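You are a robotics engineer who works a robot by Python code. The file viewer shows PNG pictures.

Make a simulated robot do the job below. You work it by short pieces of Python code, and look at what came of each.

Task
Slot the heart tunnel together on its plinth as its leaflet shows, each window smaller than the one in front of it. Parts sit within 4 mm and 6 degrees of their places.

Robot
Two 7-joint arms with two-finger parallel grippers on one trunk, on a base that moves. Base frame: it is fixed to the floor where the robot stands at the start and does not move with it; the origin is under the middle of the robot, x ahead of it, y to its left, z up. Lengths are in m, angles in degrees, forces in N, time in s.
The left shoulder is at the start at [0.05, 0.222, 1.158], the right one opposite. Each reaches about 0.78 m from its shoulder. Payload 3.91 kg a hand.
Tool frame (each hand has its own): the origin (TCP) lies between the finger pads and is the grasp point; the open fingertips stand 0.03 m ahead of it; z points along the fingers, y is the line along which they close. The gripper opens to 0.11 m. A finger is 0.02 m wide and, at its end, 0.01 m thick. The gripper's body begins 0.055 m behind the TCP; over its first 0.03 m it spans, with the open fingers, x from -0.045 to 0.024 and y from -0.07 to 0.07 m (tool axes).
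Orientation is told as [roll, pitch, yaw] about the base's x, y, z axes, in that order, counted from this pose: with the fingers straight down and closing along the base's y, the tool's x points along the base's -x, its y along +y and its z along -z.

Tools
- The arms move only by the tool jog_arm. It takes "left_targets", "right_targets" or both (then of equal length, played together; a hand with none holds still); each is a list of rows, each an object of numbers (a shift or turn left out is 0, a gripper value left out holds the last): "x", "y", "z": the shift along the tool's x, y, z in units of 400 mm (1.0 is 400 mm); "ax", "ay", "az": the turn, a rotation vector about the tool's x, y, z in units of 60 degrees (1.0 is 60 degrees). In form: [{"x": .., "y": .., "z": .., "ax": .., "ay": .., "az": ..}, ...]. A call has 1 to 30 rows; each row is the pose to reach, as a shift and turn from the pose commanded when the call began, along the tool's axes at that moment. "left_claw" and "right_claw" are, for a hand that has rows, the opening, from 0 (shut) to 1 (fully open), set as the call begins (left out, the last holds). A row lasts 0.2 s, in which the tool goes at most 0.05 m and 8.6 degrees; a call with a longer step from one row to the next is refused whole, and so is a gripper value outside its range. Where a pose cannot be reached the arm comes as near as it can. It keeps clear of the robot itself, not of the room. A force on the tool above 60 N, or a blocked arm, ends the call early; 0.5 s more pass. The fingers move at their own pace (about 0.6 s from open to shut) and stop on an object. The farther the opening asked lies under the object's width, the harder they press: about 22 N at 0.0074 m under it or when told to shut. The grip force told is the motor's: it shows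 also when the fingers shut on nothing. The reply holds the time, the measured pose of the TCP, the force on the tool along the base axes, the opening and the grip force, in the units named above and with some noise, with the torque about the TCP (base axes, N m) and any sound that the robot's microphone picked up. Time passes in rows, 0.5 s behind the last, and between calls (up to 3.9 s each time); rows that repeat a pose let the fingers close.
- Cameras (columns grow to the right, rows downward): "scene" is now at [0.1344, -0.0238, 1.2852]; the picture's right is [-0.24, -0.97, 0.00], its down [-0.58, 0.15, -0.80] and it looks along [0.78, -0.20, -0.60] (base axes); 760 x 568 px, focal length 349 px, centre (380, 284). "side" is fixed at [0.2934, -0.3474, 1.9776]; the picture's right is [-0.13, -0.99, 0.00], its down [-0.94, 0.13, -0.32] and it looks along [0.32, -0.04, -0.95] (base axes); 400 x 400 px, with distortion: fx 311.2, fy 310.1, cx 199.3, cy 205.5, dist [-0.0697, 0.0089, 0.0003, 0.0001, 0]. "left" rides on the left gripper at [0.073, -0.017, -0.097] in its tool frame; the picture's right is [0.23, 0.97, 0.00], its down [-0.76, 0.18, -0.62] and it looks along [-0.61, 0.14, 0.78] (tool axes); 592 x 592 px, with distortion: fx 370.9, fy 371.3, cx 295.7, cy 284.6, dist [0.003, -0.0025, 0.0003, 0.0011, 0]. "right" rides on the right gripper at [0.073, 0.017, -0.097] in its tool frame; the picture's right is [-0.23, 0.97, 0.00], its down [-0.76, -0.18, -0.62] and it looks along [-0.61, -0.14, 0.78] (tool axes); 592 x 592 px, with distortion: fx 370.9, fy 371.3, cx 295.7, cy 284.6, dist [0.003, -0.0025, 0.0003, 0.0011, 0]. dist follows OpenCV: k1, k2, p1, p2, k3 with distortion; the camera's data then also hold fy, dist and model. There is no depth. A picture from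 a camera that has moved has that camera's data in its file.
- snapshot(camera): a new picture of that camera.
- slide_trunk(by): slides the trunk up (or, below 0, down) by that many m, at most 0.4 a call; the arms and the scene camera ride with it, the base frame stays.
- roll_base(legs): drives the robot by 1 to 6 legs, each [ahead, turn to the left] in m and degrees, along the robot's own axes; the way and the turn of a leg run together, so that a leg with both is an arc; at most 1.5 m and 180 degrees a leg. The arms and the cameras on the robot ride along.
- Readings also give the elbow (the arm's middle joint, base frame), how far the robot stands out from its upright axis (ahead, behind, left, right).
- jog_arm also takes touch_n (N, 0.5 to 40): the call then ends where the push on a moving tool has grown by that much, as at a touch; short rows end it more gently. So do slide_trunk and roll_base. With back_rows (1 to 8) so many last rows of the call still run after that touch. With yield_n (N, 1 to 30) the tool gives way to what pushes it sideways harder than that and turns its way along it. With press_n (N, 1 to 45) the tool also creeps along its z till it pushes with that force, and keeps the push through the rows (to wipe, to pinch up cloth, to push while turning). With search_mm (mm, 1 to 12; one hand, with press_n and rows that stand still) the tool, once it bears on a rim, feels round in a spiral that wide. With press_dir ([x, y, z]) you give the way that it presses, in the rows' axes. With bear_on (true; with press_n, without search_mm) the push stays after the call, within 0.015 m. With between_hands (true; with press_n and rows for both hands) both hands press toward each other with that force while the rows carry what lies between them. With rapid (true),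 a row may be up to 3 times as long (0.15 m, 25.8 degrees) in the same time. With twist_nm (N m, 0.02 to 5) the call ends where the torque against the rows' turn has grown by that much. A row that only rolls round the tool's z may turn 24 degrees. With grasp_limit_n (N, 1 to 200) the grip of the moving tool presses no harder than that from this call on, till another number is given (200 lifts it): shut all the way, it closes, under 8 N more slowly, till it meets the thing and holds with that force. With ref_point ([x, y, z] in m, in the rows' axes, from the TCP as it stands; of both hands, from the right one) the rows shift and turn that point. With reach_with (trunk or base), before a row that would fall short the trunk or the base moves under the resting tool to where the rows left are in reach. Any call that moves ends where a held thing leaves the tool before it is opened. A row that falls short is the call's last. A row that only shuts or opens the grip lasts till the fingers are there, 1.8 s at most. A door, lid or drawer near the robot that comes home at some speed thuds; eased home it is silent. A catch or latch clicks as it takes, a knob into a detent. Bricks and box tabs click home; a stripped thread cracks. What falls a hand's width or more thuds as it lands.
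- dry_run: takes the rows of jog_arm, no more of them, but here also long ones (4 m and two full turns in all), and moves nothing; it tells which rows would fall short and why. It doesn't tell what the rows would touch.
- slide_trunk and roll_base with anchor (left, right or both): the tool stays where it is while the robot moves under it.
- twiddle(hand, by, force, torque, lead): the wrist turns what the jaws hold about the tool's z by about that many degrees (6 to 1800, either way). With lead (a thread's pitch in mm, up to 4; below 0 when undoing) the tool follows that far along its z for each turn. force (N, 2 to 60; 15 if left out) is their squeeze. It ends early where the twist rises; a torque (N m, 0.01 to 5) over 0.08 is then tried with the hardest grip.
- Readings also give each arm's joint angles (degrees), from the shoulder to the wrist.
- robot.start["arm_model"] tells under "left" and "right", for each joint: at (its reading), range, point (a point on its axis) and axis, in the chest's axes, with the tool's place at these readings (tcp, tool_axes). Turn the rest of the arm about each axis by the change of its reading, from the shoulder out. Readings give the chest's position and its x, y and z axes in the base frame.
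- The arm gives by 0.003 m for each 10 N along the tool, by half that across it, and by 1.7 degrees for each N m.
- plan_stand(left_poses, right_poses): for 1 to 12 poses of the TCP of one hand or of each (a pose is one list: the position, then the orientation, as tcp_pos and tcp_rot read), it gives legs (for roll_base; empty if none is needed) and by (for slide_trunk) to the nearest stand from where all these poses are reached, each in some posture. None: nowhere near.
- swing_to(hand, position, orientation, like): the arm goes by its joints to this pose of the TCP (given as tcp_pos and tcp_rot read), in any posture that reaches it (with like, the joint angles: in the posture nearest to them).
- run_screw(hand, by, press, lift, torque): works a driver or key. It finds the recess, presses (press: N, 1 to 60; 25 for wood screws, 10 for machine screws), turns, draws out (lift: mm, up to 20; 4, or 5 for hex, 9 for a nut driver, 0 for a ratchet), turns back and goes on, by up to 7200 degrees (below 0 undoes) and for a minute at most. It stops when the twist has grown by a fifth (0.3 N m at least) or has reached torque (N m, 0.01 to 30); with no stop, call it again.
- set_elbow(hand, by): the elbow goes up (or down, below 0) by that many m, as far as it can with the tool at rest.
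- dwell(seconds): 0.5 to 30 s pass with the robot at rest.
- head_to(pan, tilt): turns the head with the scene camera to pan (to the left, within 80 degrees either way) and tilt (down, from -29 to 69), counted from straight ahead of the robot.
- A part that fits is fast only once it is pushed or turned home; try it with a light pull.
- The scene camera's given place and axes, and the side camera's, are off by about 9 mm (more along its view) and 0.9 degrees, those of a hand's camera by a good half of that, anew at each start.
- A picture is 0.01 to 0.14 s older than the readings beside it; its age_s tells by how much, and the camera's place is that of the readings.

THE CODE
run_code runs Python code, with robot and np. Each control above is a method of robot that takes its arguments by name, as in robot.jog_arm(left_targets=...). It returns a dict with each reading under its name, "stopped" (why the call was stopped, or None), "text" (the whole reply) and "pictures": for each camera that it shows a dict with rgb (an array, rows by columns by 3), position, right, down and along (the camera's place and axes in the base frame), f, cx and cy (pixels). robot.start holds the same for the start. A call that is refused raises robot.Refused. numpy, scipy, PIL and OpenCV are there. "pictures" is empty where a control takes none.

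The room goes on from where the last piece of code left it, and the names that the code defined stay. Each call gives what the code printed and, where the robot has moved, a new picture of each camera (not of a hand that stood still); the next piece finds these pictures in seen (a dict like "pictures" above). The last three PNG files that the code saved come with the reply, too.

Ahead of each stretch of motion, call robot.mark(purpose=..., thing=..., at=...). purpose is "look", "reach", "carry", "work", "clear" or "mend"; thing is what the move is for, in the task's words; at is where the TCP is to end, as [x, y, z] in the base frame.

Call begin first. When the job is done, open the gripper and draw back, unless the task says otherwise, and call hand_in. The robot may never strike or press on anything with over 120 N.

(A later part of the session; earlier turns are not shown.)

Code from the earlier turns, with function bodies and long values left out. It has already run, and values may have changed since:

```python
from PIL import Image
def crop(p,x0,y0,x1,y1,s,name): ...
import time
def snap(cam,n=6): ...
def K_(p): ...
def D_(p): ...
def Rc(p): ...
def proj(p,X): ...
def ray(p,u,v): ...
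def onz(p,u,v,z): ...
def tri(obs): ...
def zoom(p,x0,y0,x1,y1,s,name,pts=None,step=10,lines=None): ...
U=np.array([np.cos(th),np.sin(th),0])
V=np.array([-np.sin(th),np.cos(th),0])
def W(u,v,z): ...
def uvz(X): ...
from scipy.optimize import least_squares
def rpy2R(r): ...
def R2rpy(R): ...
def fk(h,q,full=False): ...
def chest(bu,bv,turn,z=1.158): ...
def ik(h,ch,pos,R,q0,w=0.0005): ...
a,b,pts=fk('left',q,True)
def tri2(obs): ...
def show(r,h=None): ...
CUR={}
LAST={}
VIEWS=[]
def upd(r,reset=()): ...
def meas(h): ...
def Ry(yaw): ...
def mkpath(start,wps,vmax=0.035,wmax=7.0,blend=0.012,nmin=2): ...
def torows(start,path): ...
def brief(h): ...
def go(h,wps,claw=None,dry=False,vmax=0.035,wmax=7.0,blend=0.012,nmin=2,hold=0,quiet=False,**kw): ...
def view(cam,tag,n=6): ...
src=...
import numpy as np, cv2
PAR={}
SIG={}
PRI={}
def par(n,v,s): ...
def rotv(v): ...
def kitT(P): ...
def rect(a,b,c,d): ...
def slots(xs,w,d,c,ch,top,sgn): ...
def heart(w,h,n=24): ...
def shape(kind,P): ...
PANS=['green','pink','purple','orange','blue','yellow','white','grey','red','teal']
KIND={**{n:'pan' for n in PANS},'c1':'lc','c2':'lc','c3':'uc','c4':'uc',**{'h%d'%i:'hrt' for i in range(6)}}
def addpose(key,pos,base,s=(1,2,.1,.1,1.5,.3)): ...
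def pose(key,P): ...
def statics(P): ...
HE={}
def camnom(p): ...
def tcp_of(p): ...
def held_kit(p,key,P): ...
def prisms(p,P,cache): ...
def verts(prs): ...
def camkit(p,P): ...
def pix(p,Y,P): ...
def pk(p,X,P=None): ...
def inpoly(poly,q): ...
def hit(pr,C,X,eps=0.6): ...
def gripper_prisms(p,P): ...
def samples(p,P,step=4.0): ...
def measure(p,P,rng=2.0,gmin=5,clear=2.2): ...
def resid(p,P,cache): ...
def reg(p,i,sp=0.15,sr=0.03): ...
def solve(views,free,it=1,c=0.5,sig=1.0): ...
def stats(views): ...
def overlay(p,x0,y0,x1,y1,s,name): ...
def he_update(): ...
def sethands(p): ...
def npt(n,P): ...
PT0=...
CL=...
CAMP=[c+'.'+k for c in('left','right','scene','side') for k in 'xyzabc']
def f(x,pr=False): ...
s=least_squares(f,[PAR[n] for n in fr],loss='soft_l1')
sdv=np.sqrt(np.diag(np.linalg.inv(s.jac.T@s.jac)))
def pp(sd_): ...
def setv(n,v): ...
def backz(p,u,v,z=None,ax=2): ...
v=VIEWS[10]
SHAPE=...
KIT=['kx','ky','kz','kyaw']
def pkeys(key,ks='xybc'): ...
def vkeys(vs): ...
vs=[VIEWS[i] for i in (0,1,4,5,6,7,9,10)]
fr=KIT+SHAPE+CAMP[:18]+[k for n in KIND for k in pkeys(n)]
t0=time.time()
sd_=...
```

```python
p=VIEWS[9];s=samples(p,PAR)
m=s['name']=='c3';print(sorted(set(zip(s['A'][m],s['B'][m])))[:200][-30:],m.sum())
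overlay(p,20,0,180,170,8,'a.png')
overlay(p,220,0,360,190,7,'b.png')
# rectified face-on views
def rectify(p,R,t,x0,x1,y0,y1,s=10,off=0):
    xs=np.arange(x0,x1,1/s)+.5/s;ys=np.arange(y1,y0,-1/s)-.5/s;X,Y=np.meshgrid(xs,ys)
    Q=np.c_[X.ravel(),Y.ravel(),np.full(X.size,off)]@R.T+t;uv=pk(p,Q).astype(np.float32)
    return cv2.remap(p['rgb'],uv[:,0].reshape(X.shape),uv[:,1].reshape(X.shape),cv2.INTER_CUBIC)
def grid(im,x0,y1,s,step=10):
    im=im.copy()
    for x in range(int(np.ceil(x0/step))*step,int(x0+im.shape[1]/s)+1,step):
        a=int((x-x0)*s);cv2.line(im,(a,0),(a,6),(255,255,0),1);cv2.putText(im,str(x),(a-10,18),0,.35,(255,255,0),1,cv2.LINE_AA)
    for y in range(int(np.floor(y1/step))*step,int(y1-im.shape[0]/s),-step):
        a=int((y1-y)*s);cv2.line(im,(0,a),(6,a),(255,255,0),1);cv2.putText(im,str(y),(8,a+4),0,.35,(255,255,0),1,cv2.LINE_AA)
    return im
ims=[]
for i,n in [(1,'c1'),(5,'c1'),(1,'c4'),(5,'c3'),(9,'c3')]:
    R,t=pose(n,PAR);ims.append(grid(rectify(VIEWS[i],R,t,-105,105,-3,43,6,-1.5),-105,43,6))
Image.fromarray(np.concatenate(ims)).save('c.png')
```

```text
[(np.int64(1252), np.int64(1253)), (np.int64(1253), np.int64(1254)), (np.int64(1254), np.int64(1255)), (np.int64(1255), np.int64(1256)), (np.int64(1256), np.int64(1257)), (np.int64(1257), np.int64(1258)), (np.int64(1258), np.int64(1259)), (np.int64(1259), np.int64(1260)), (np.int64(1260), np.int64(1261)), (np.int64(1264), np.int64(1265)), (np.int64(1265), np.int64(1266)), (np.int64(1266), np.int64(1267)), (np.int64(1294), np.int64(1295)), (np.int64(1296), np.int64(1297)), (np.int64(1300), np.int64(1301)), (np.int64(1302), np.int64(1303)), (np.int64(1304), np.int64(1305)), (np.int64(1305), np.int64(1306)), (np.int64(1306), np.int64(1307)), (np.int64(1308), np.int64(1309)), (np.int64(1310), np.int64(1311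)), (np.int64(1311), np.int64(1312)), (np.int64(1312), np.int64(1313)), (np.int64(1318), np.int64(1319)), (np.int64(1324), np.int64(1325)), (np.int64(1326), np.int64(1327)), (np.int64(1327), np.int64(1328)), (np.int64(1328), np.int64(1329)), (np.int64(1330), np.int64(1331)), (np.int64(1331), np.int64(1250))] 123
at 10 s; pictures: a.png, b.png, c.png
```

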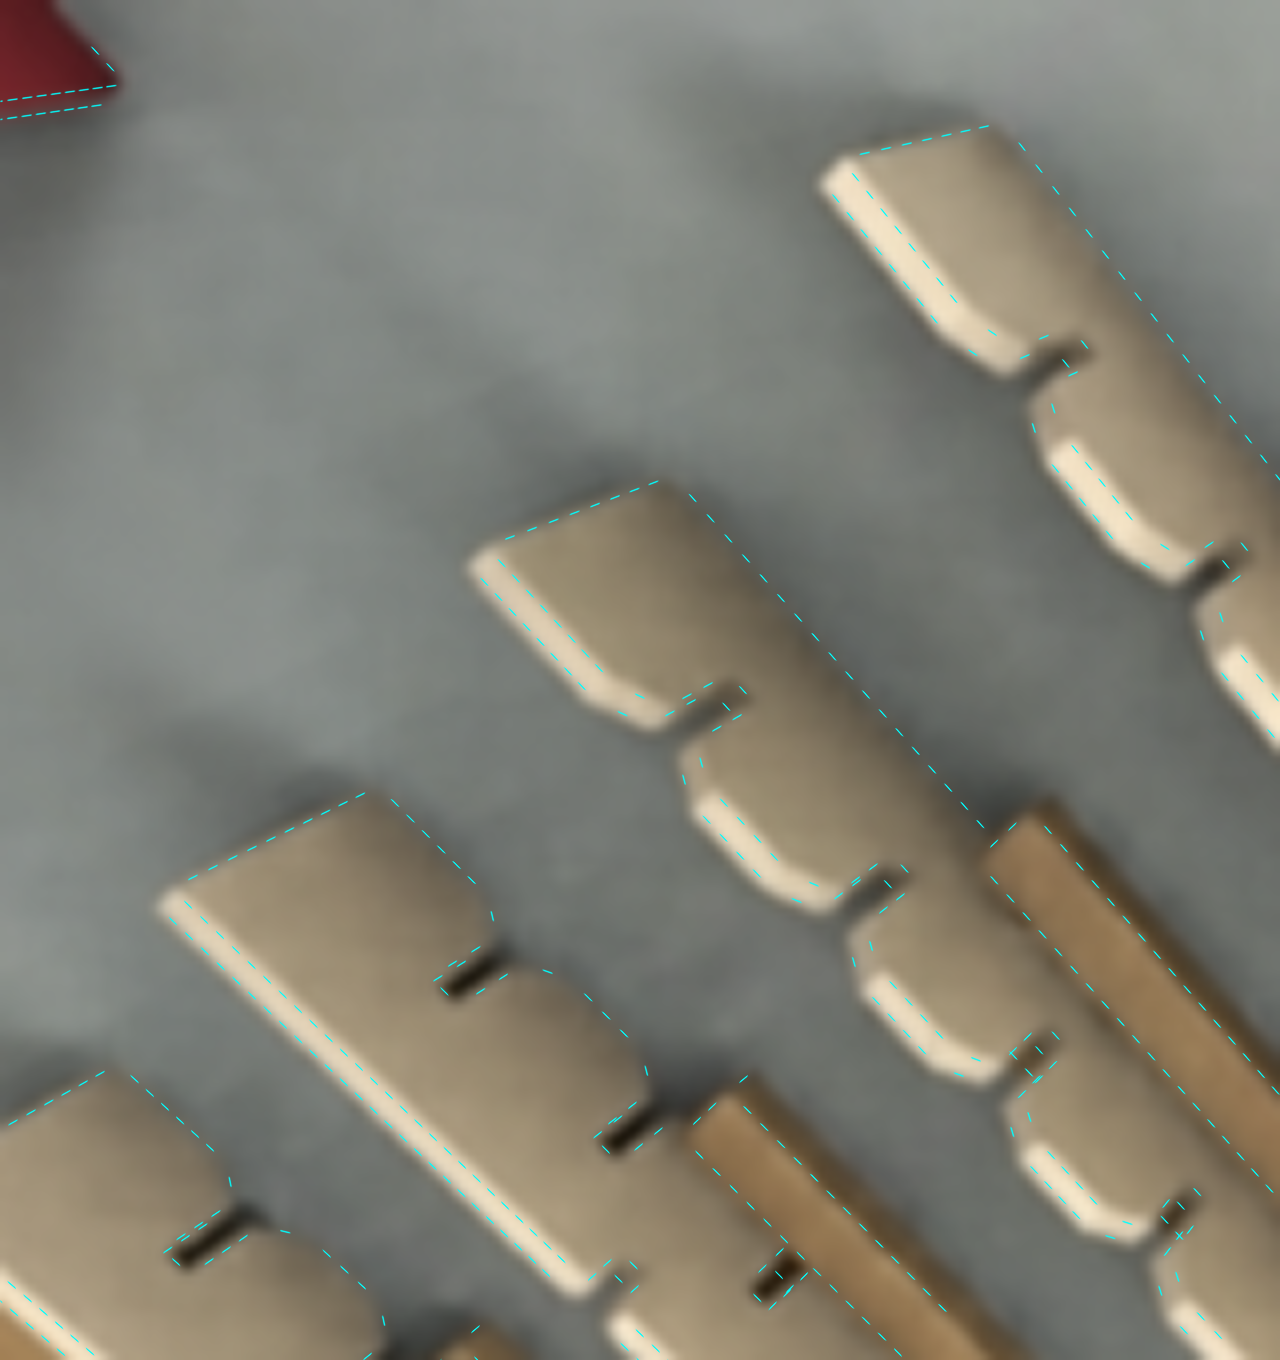

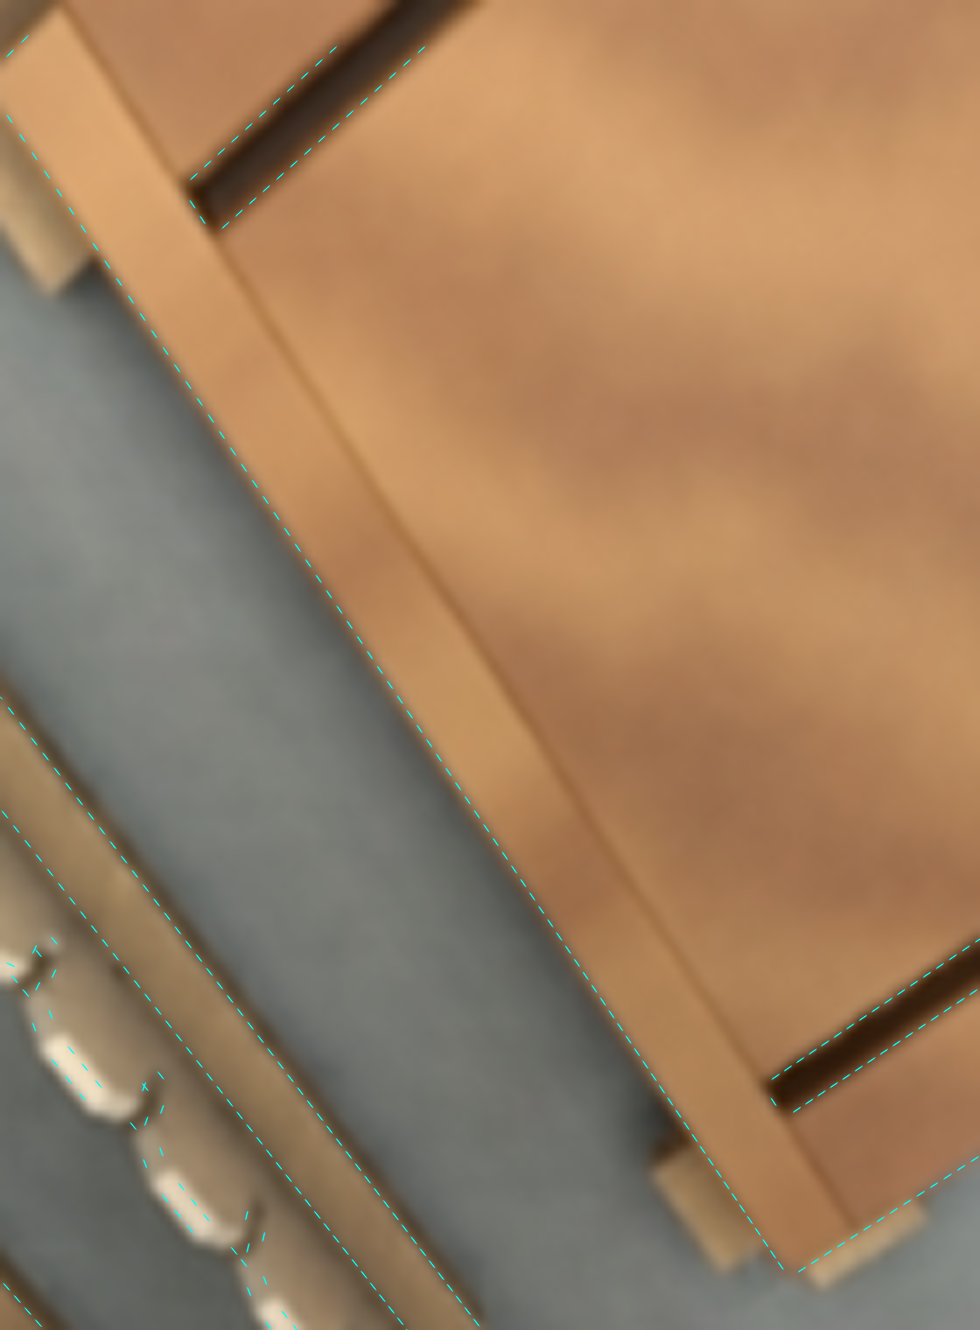

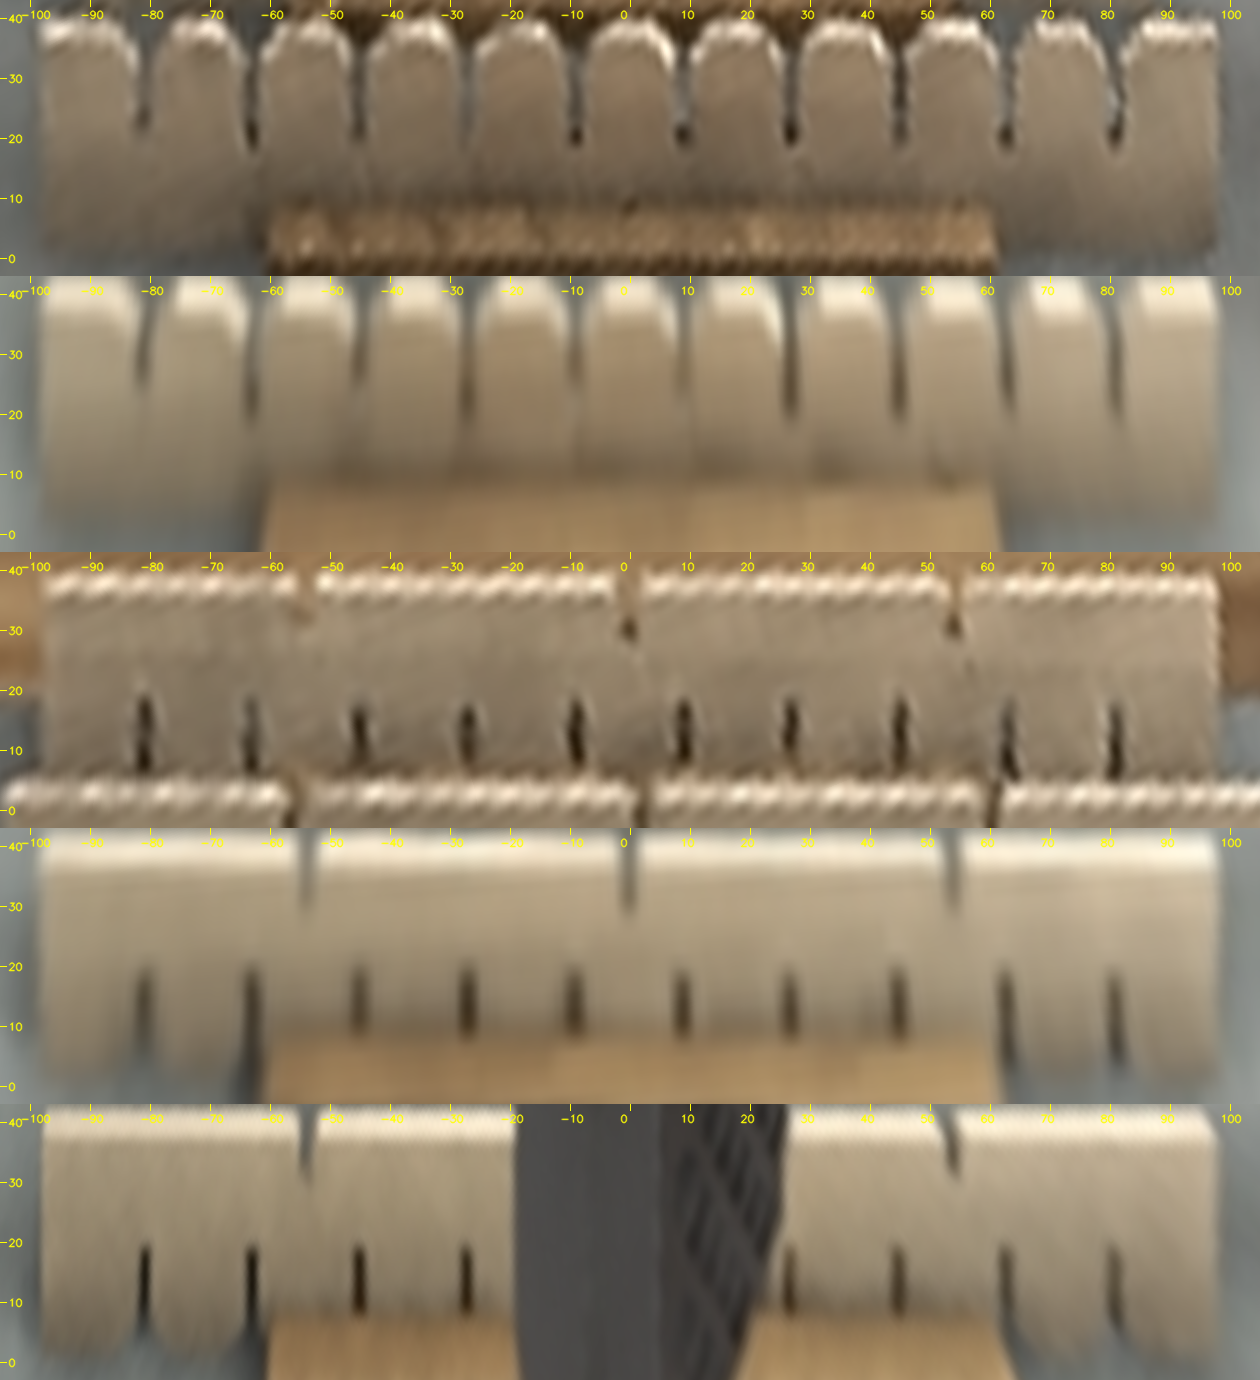

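```python
def setkit():
    global U,V,RK,TK
    RK,TK=kitT(PAR);U=RK[:,0].copy();V=RK[:,1].copy()
setkit()
def Kw(u,v,z): return (RK@np.array([u,v,z],float)+TK)/1000
def Kk(X): return RK.T@(np.array(X)*1000-TK)
def Rk_(yaw,tilt=(0,0)): return RK@rotv([tilt[0],tilt[1],0])@rpy2R([0,0,yaw])
def brief(h):
    p,R=meas(h)
    print(f"t={LAST['clock']} {h} kit",Kk(p).round(1),'rpy',R2rpy(RK.T@R).round(1),'cmd',Kk(CUR[h][0]).round(1),'F',(RK.T@np.array(LAST[h+'_contact_force'])).round(1),'T',(RK.T@np.array(LAST[h+'_torque'])).round(2),'w',LAST[h+'_gripper_width'],'g',LAST[h+'_grip_force'],'| stop:',LAST['stopped'])
    extra=[l for l in LAST['text'].split('\n') if not any(l.startswith(k) for k in ['clock','left_','right_','trunk travel','robot x','stands out','chest','head pan','stops so far','left joints allow','right joints allow'])]
    if extra: print('   ',extra)
def view(cam,tag,n=6):
    p=snap(cam,n); p['cam']=cam;p['tag']=tag;p['read']=dict(LAST)
    if cam in CUR: p['cmd']=CUR[cam]
    VIEWS.append(p);reg(p,len(VIEWS)-1);sethands(p);return p
def tcpk(p):
    R,t=tcp_of(p);Rk,tk=kitT(PAR);return Rk.T@R,Rk.T@(t-tk)
def fingers(p,x0,y0,x1,y1,s,name):
    R,t=tcpk(p);w=p['read'][p['cam']+'_gripper_width']*500;L=[]
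    for sg in(1,-1):
        for q in ([[10,w,-40],[10,w,30],[-10,w,30],[-10,w,-40]],[[10,w,30],[10,w+10,30],[10,w+10,10]]):
            L.append(pk(p,(np.array(q,float)*[1,sg,1])@R.T+t))
    zoom(p,x0,y0,x1,y1,s,name,lines=L)
for i,vv in enumerate([244.5,197.5,150.5,-150.5,-197.5,-244.5]): setv('h%d.y'%i,vv)
exec(src.split('def statics')[1].split('HE={}')[0].replace("s*(P['pv']+(k-1)*P['hdv'])","s*(P['hv']+(k-1)*P['hdv'])").join(['def statics','']))
par('hv',197.5,2);setv('hdv',47);setv('hrL',22);setv('mT',4);SHAPE.append('hv')
robot.mark(purpose='reach',thing='first lower comb',at=[float(x) for x in Kw(155,0,50)])
go('left',[(Kw(150,0,160),Rk_(85)),(Kw(155,0,105),Rk_(90))],claw=0.034)
b=view('left','B');bs=view('scene','B')
print('cam-tcp',tcpk(b)[1],R2rpy(tcpk(b)[0]))
overlay(b,60,0,560,400,3,'a.png');fingers(b,150,150,450,400,5,'b.png');fingers(VIEWS[6],0,150,592,400,2.5,'c.png')
```

```text
t=12.8 left kit [154.6   1.  106.2] rpy [ 0.1 -0.1 89.8] cmd [155.   0. 105.] F [ 0.  -0.1 -0.5] T [-0.    0.01  0.  ] w 0.0342 g 0.1 | stop: None
cam-tcp [155.5949  -0.3646 105.7116] [ 0.0972 -0.1378 89.9394]
at 13 s; pictures: scene, left, side, a.png, b.png, c.png
```

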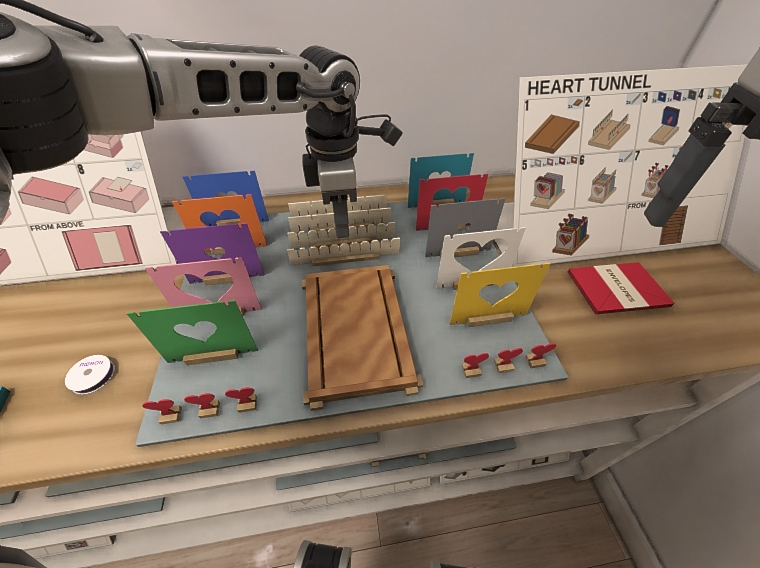

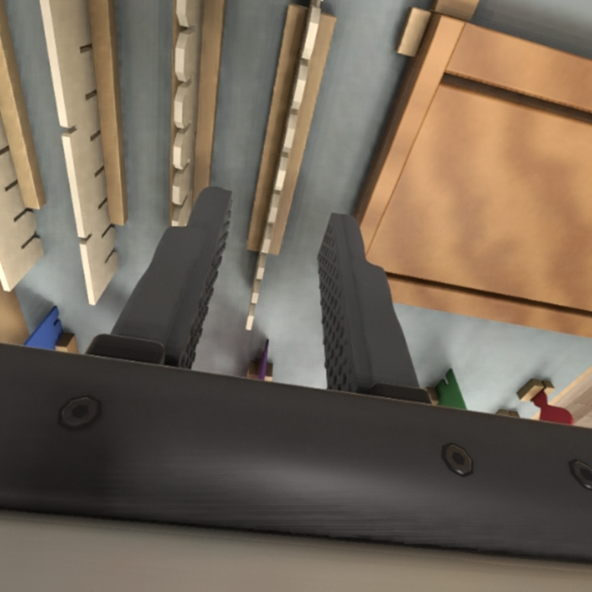

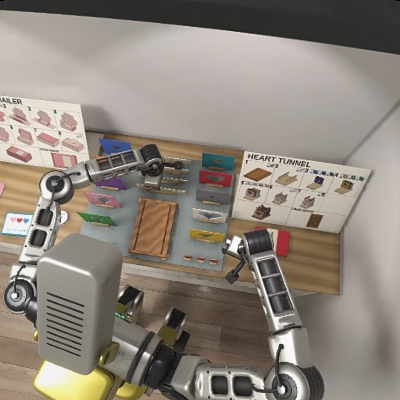

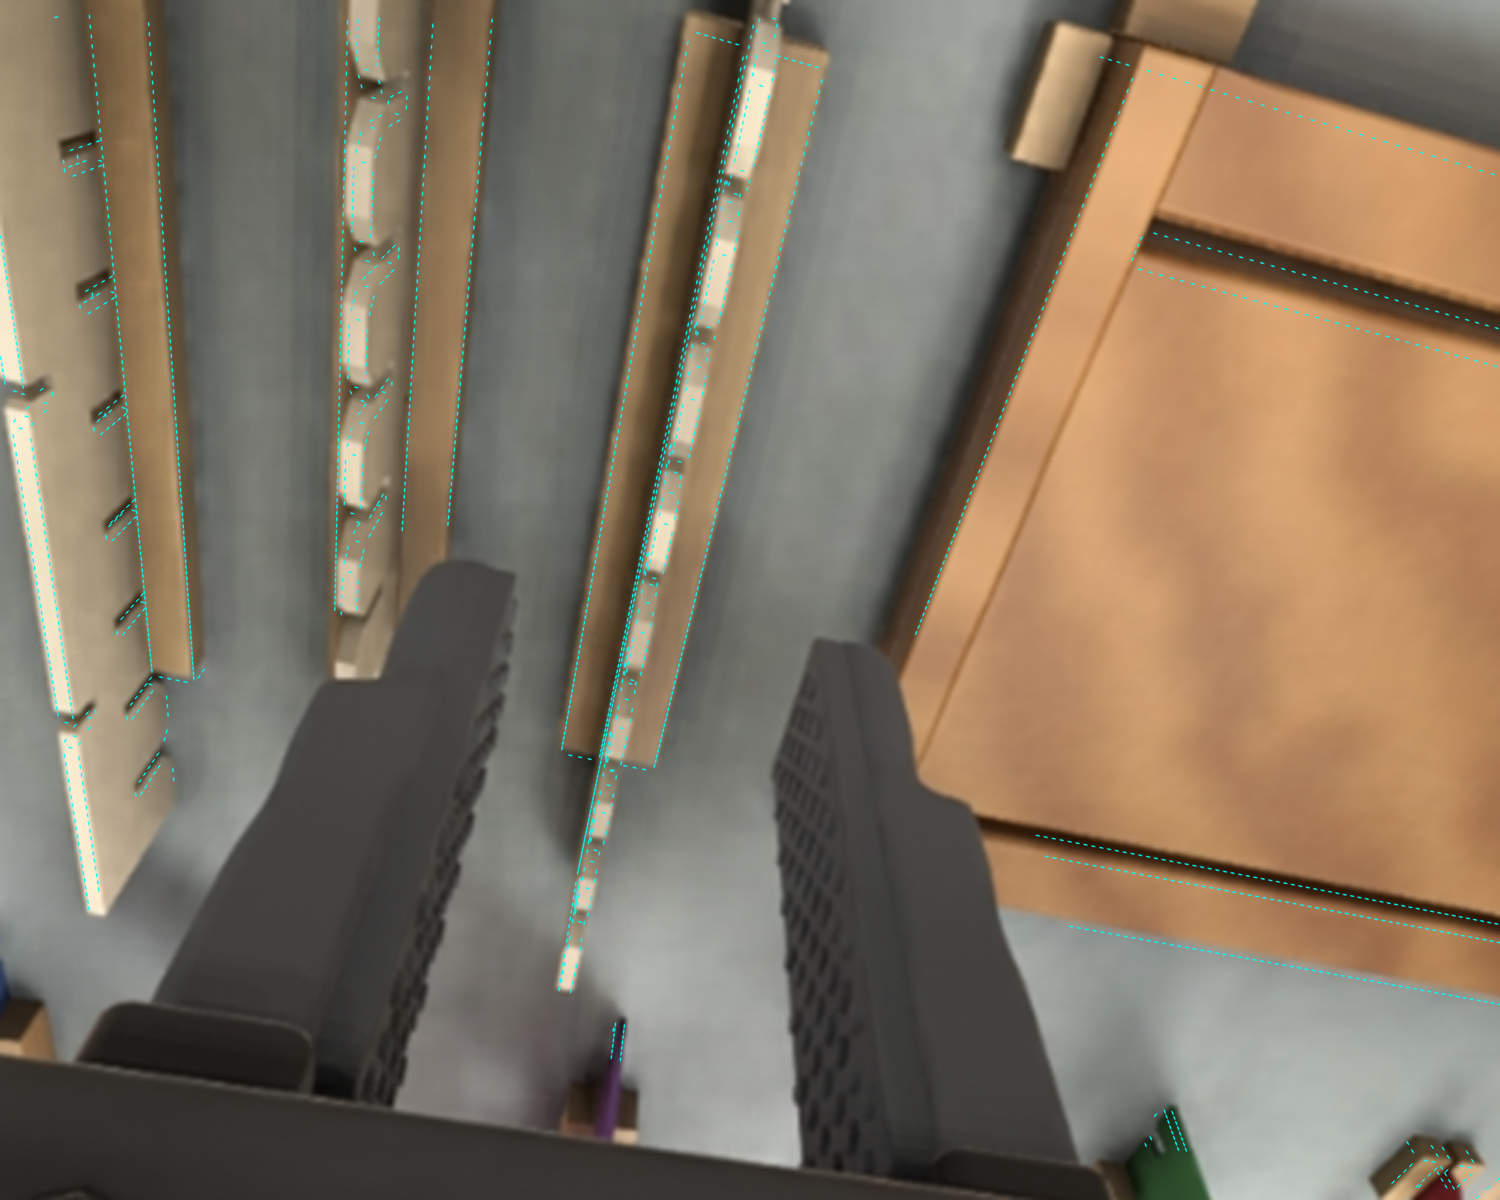

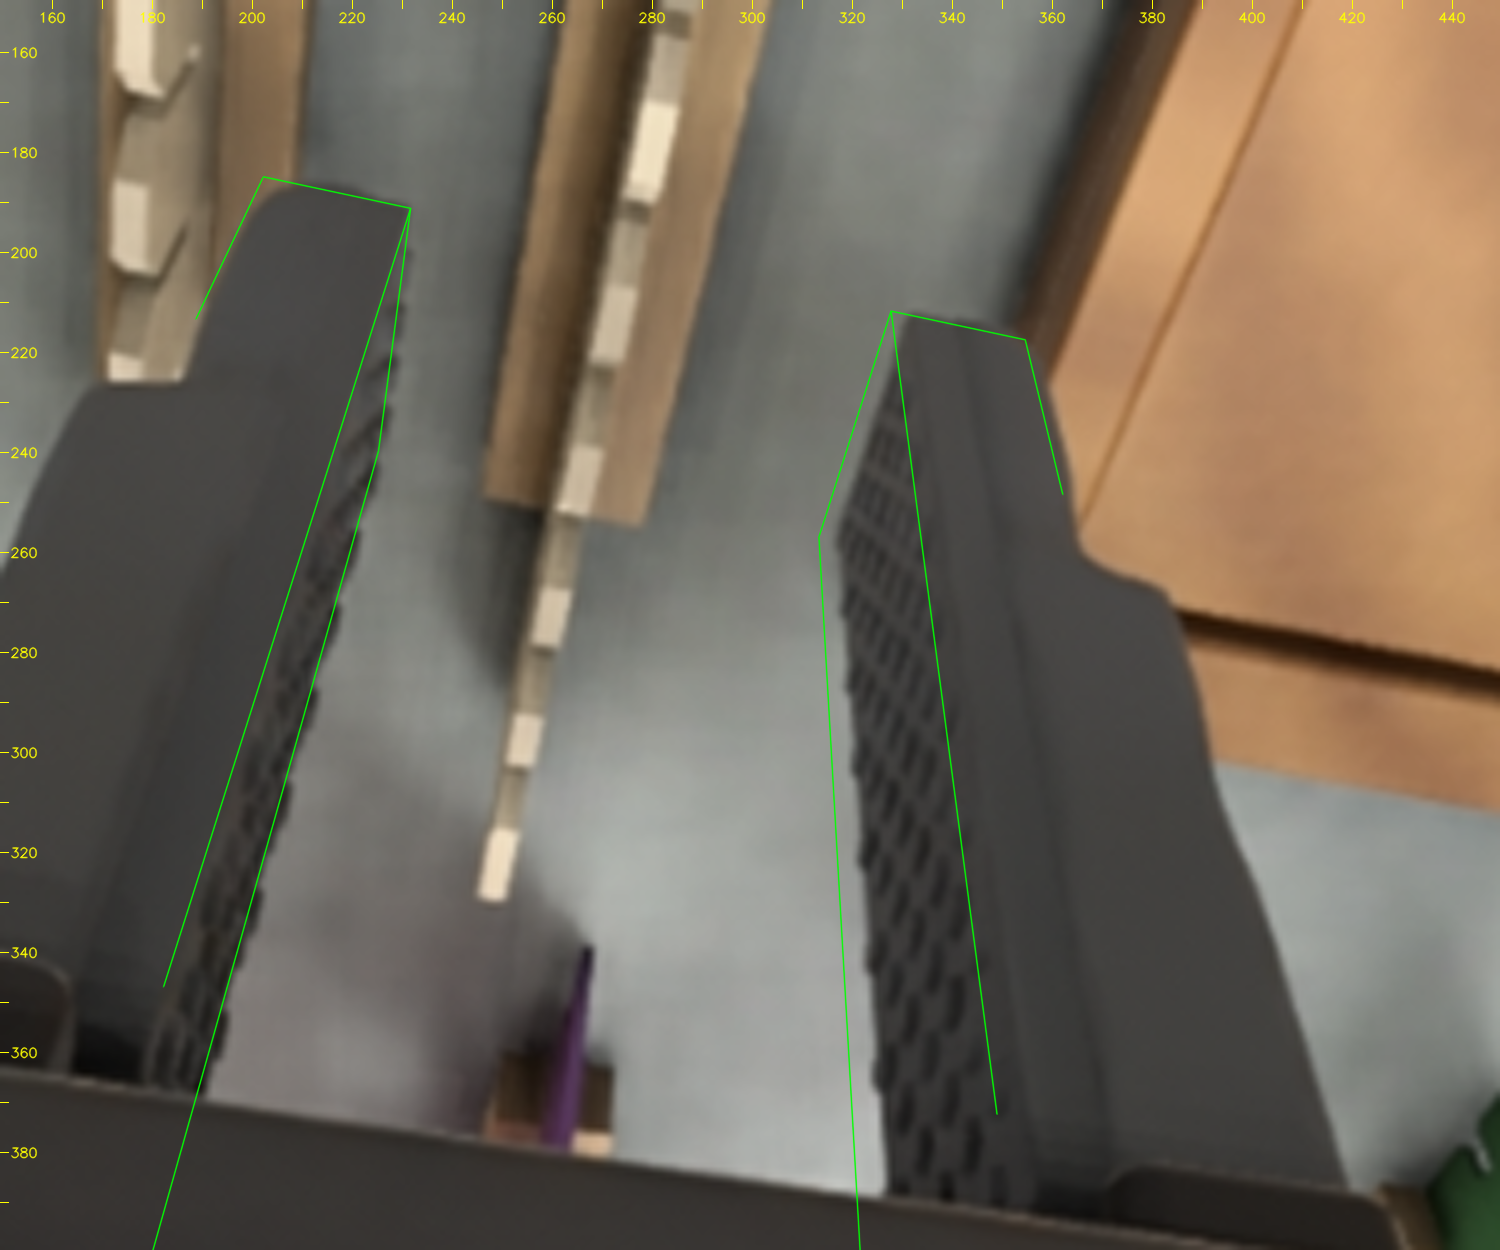

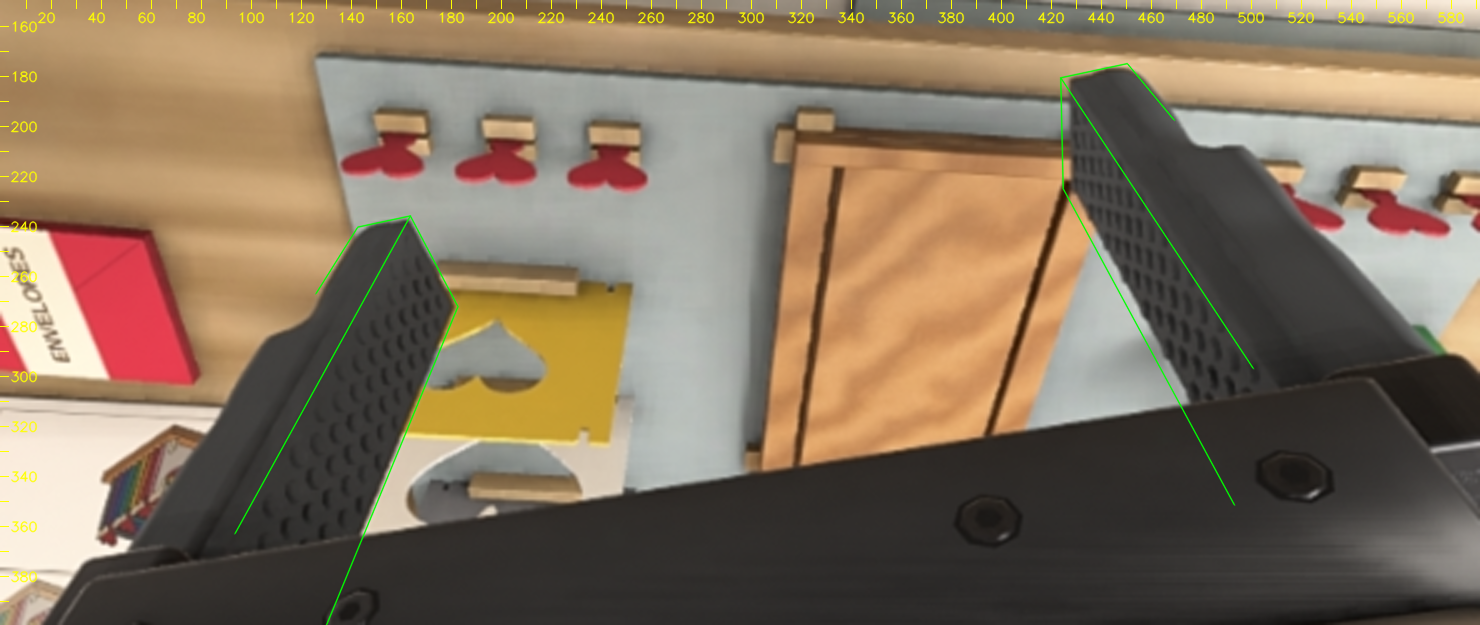

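```python
src2=r'''
def prisms(p,P,cache):
    if 'st' not in cache: cache['st']=statics(P);cache['sh']={k:shape(k,P) for k in('lc','uc','pan','hrt')}
    o=list(cache['st'])
    for n,key in p['state'].items():
        poly,th=cache['sh'][KIND[n]]
        if '@' in key: R,t=held_kit(p,key,P)
        else:
            if key not in cache: cache[key]=pose(key,P)
            R,t=cache[key]
        o.append((n,poly,th,R,t))
    if p['cam'] in HE:
        Rk,tk=kitT(P);R,t=p['hands'][p['cam']];Rg=Rk.T@R;tg=Rk.T@(t-tk);w=p['read'][p['cam']+'_gripper_width']*500+P['fdy']
        for s in(1,-1): o.append(('fing',np.array([[-P['fx'],s*w],[P['fx'],s*w],[P['fx'],s*(w+5)],[-P['fx'],s*(w+5)]]),50.,Rg,tg+Rg@np.array([0,0,P['fz']-25])))
    return o
'''
exec(src2)
s_=src.split('def samples')[1].split('def measure')[0]
s_=s_.replace("        for a,b in E:","        if n=='fing': E=([(0,1),(0,4),(1,2)] if wall[0] and p['read'][p['cam']+'_gripper_width']>0.02 else ([(1,2)] if p['read'][p['cam']+'_gripper_width']>0.02 else []))\n        for a,b in E:")
s_=s_.replace("if pr[0] in('groove','mat'): continue\n        idx=np.where(vis)[0];","if pr[0] in('groove','mat','fing'): continue\n        idx=np.where(vis&(~isf|(pr[2]>56 and pr[0]=='grip' and len(pr[1])==4 and np.ptp(pr[1][:,1])>100)))[0];")
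s_=s_.replace("vis=np.ones(len(A),bool)","vis=np.ones(len(A),bool);isf=np.array([prs[k][0]=='fing' for k in N],bool)")
SAMP='def samples'+s_;exec(SAMP)
par('fx',10,.4);par('fz',30,.4);par('fdy',0,.4)
CL[11]=dict(gRB=(442.3,77),c1TL=(248,329.7),c3TL=(92.5,304),purpleBR=(267.3,339),greenBR=(450.5,369))
fr=KIT+CAMP[:18]
def f(x,pr=False):
    P=dict(PAR);P.update(zip(fr,x));o=[]
    for i,d in CL.items():
        if i==2: continue
        d={n:v for n,v in d.items() if not(n[:-2] in PANS and n[-2]=='T')}
        e=pk(VIEWS[i],np.array([npt(n,P) for n in d]),P)-np.array(list(d.values()));o+=list(e.ravel()/(0.3 if i==11 else .7))
        if pr: print(i,np.abs(e).mean().round(2),np.abs(e).max().round(2))
    return np.r_[o,[(P[n]-PRI[n])/SIG[n] for n in fr]]
s=least_squares(f,[PAR[n] for n in fr],loss='soft_l1');f(s.x,True);PAR.update(zip(fr,map(float,s.x)));print({k:round(PAR[k],2) for k in fr})
for n in SHAPE: PRI[n]=PAR[n]
setv('th',2.8);setv('mT',4);SIG['mT']=.2
for i in range(4): setv('c%d.x'%(i+1),155+45*i);setv('c%d.b'%(i+1),0)
def stats(views):
    for p in views:
        r=resid(p,PAR,{});g=p['obs']['w']>0.5;print(p['id'],p['cam'],p['tag'],len(r),'med %.2f'%np.median(np.abs(r[g])),'corr',np.array([PAR['v%d.%s'%(p['id'],k)] for k in 'xyzabc']).round(2))
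vs=[VIEWS[i] for i in (0,1,4,5,6,7,9,10,11)]
G=KIT+SHAPE+CAMP[:18]+['fx','fz','fdy']
fr=G+[k for n in KIND for k in pkeys(n)]
for rng in (3,2.5,2,1.5,1.2):
    for p in vs: measure(p,PAR,rng)
    sd_=solve(vs,(fr if rng<3 else KIT+CAMP[:18])+(vkeys(vs) if rng<2.2 else []),c=rng/3)
stats(vs);pp({k:sd_[k] for k in G+pkeys('c1')+pkeys('c2')})
overlay(b,150,0,460,340,4.5,'a.png')
```

```text
9 0.9 2.22
5 0.72 1.95
10 0.5 1.85
6 0.54 1.27
4 0.9 1.4
7 0.44 0.89
1 0.19 0.46
0 0.32 0.93
11 0.49 0.85
{'kx': 624.7, 'ky': -219.65, 'kz': 824.99, 'kyaw': -16.71, 'left.x': 6.96, 'left.y': 0.95, 'left.z': 12.07, 'left.a': -0.12, 'left.b': -0.13, 'left.c': -0.24, 'right.x': 2.52, 'right.y': 1.29, 'right.z': -11.66, 'right.a': 0.01, 'right.b': -0.37, 'right.c': -0.31, 'scene.x': -1.39, 'scene.y': 5.72, 'scene.z': -8.21, 'scene.a': -0.24, 'scene.b': 0.38, 'scene.c': 0.44}
0 scene start 975 med 0.15 corr [ 0.02 -0.   -0.   -0.   -0.   -0.  ]
1 scene drive 1620 med 0.12 corr [-0.02  0.03 -0.01  0.01  0.01  0.  ]
4 left start 501 med 0.12 corr [ 0.03  0.09 -0.02  0.01  0.01  0.01]
5 left drive 1789 med 0.20 corr [ 0.01  0.06  0.03  0.   -0.02  0.02]
6 right start 559 med 0.16 corr [ 0.04 -0.01 -0.02 -0.02 -0.01 -0.  ]
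7 right drive 486 med 0.12 corr [-0.03  0.03  0.04  0.02 -0.    0.  ]
9 left A 1394 med 0.21 corr [-0.19 -0.21  0.12 -0.06  0.01  0.  ]
10 scene A 1694 med 0.14 corr [ 0.02 -0.01  0.01 -0.   -0.01 -0.  ]
11 left B 1449 med 0.19 corr [ 0.1   0.25 -0.14  0.04  0.01 -0.04]
kx=625.11±0.55  ky=-220.14±0.23  kz=826.55±0.49  kyaw=-16.83±0.03  cL=195.86±0.30  lcH=36.65±0.28  ucH=36.82±0.37  pitch=18.00±0.03  th=2.98±0.05  lcD=17.24±1.08  lcC=3.91±0.11  lcCh=5.16±0.33  ucD=18.46±0.52  ucC=3.60±0.92  ucCh=4.13±0.56  hp=53.96±0.30  hsD=7.89±0.70  pW=123.59±0.17  pH=110.84±0.24  gs=101.88±0.10  pDb=6.00±2.00  pDt=4.87±1.26  sw=2.48±0.10  hW=32.33±1.25  hH=41.66±0.89  hZ=16.65±1.27  stW=14.27±0.55  m0=-124.24±0.59  mv=-0.11±0.16  mW=558.82±0.34  mT=3.70±0.19  plu=0.11±0.57  plv=0.08±0.11  plyaw=-0.02±0.04  plL=216.12±0.19  plW=139.98±0.14  plH=20.55±0.23  gL=197.21±0.51  gw=4.55±0.06  rg=4.28±0.11  rw=7.71±0.05  pu0=-14.51±0.58  pdu=76.08±0.07  pv=204.93±0.23  prL=69.90±0.40  prH=14.36±0.28  cu0=155.37±0.57  cdu=45.13±0.06  crL=120.23±0.36  crH=7.62±0.27  hu0=-94.44±0.59  hdv=47.04±0.19  hrL=21.91±0.32  hrH=8.43±0.31  hv=197.11±0.19  left.x=7.46±0.11  left.y=-0.95±0.27  left.z=10.67±0.38  left.a=-0.57±0.03  left.b=-0.28±0.03  left.c=-0.03±0.03  right.x=2.25±0.24  right.y=2.77±0.34  right.z=-13.13±0.46  right.a=0.07±0.06  right.b=-0.37±0.05  right.c=-0.11±0.04  scene.x=-3.19±0.49  scene.y=5.25±0.56  scene.z=-6.85±0.40  scene.a=-0.21±0.05  scene.b=0.58±0.05  scene.c=0.47±0.03  fx=9.61±0.06  fz=30.01±0.39  fdy=0.35±0.07  c1.x=154.39±0.58  c1.y=-0.08±0.15  c1.b=1.66±0.25  c1.c=-0.04±0.06  c2.x=200.47±0.64  c2.y=-0.12±0.15  c2.b=-0.02±0.52  c2.c=-0.04±0.09
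at 13 s; pictures: a.png
```

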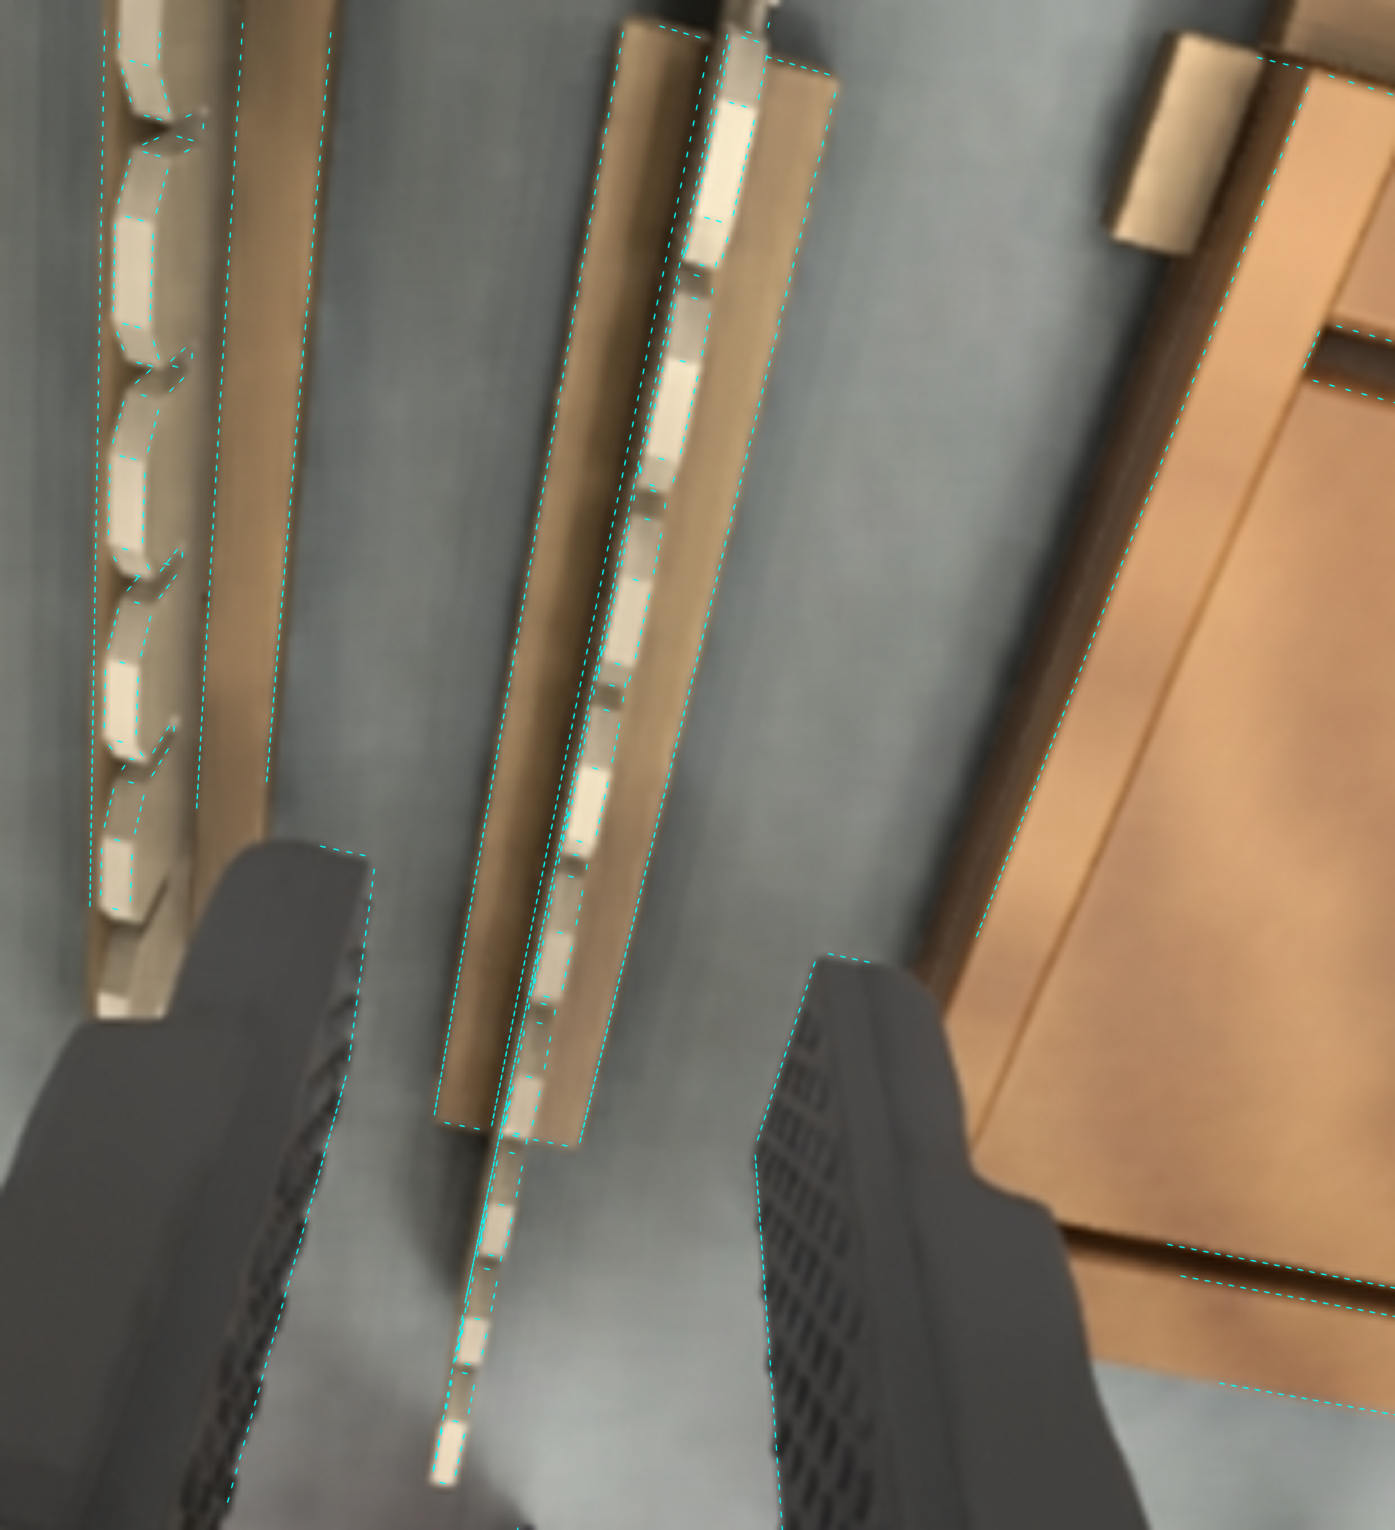

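```python
for n in ('plu','plv','plyaw'): SHAPE.remove(n);setv(n,0)
G=KIT+SHAPE+CAMP[:18]+['fx','fz','fdy']
fr=G+[k for n in KIND for k in pkeys(n)]
sd_=solve(vs,fr+vkeys(vs),c=.4);setkit();pp({k:sd_[k] for k in KIT+['cu0','c1.x','c1.y','c1.b','c1.c']})
ERR={h:(np.zeros(3),np.eye(3)) for h in('left','right')};ACT={}
def act_from(pic,h):
    Rn,tn=camnom(pic);Rh,th_=HE[h];R=Rn@Rh.T;return (tn-R@th_)/1000,R
def seterr(h,pic):
    ACT[h]=act_from(pic,h);ERR[h]=(ACT[h][0]-CUR[h][0],ACT[h][1]@CUR[h][1].T)
def brief(h):
    p,R=ACT[h]
    print(f"t={LAST['clock']} {h} kit",Kk(p).round(2),'rpy',R2rpy(RK.T@R).round(2),'err',(RK.T@(p-CUR[h][0])*1000).round(2),'F',(RK.T@np.array(LAST[h+'_contact_force'])).round(1),'T',(RK.T@np.array(LAST[h+'_torque'])).round(2),'w',LAST[h+'_gripper_width'],'g',LAST[h+'_grip_force'],'| stop:',LAST['stopped'])
    extra=[l for l in LAST['text'].split('\n') if not any(l.startswith(k) for k in ['clock','left_','right_','trunk travel','robot x','stands out','chest','head pan','stops so far','left joints allow','right joints allow'])]
    if extra: print('   ',extra)
def go(h,wps,claw=None,dry=False,vmax=0.035,wmax=7.0,blend=0.012,nmin=2,hold=0,pre=0,loaded=False,**kw):
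    st=CUR[h];dp,dR=ERR[h];wps=[(p-dp,dR.T@R) for p,R in wps]
    path=[st]*pre+(mkpath(st,wps,vmax,wmax,blend,nmin) if wps else []);path+=[path[-1]]*hold;rows=torows(st,path)
    if dry: print(len(rows),robot.dry_run(**{h+'_targets':rows})['text']); return
    a={h+'_targets':rows}
    if claw is not None: a[h+'_claw']=float(claw/0.11)
    r=robot.jog_arm(**a,**kw);CUR[h]=path[-1];upd(r)
    pic=r['pictures'].get(h) or robot.snapshot(camera=h)['pictures'][h];ACT[h]=act_from(pic,h)
    if r['stopped'] or 'commanded pose is now' in r['text']: CUR[h]=(ACT[h][0]-dp,dR.T@ACT[h][1])
    elif not loaded: seterr(h,pic)
    brief(h);return r
def mark(purpose,thing,p): robot.mark(purpose=purpose,thing=thing,at=[round(float(x),4) for x in p])
seterr('left',b);brief('left')
go('left',[(Kw(PAR['cu0'],0,49),Rk_(90))],claw=0.016,vmax=0.025)
c=view('left','c1pre')
go('left',[],claw=0,pre=3,loaded=True)
d=view('left','c1grip')
overlay(c,100,0,560,400,3,'a.png');overlay(d,100,0,560,400,3,'b.png')
```

```text
kx=625.24±0.12  ky=-220.10±0.13  kz=826.48±0.49  kyaw=-16.83±0.03  cu0=155.27±0.11  c1.x=154.28±0.17  c1.y=-0.14±0.11  c1.b=1.66±0.25  c1.c=-0.04±0.06
t=12.8 left kit [154.69   0.45 105.26] rpy [ 0.1  -0.14 90.03] err [ 0.6  -0.36  0.71] F [ 0.  -0.1 -0.5] T [-0.    0.01  0.  ] w 0.0342 g 0.1 | stop: None
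t=14.3 left kit [155.26   1.08  48.5 ] rpy [-0.2   0.24 90.01] err [0.58 0.72 0.21] F [-0.3 -0.4  0.5] T [-0.   -0.03 -0.02] w 0.016 g 0.1 | stop: None
t=15.2 left kit [154.46   0.77  49.13] rpy [ 0.1   0.12 89.95] err [-0.21  0.4   0.84] F [-2.5  1.   0.3] T [0.02 0.1  0.01] w 0.0026 g 22.5 | stop: None
at 15 s; pictures: scene, left, side, a.png, b.png
```

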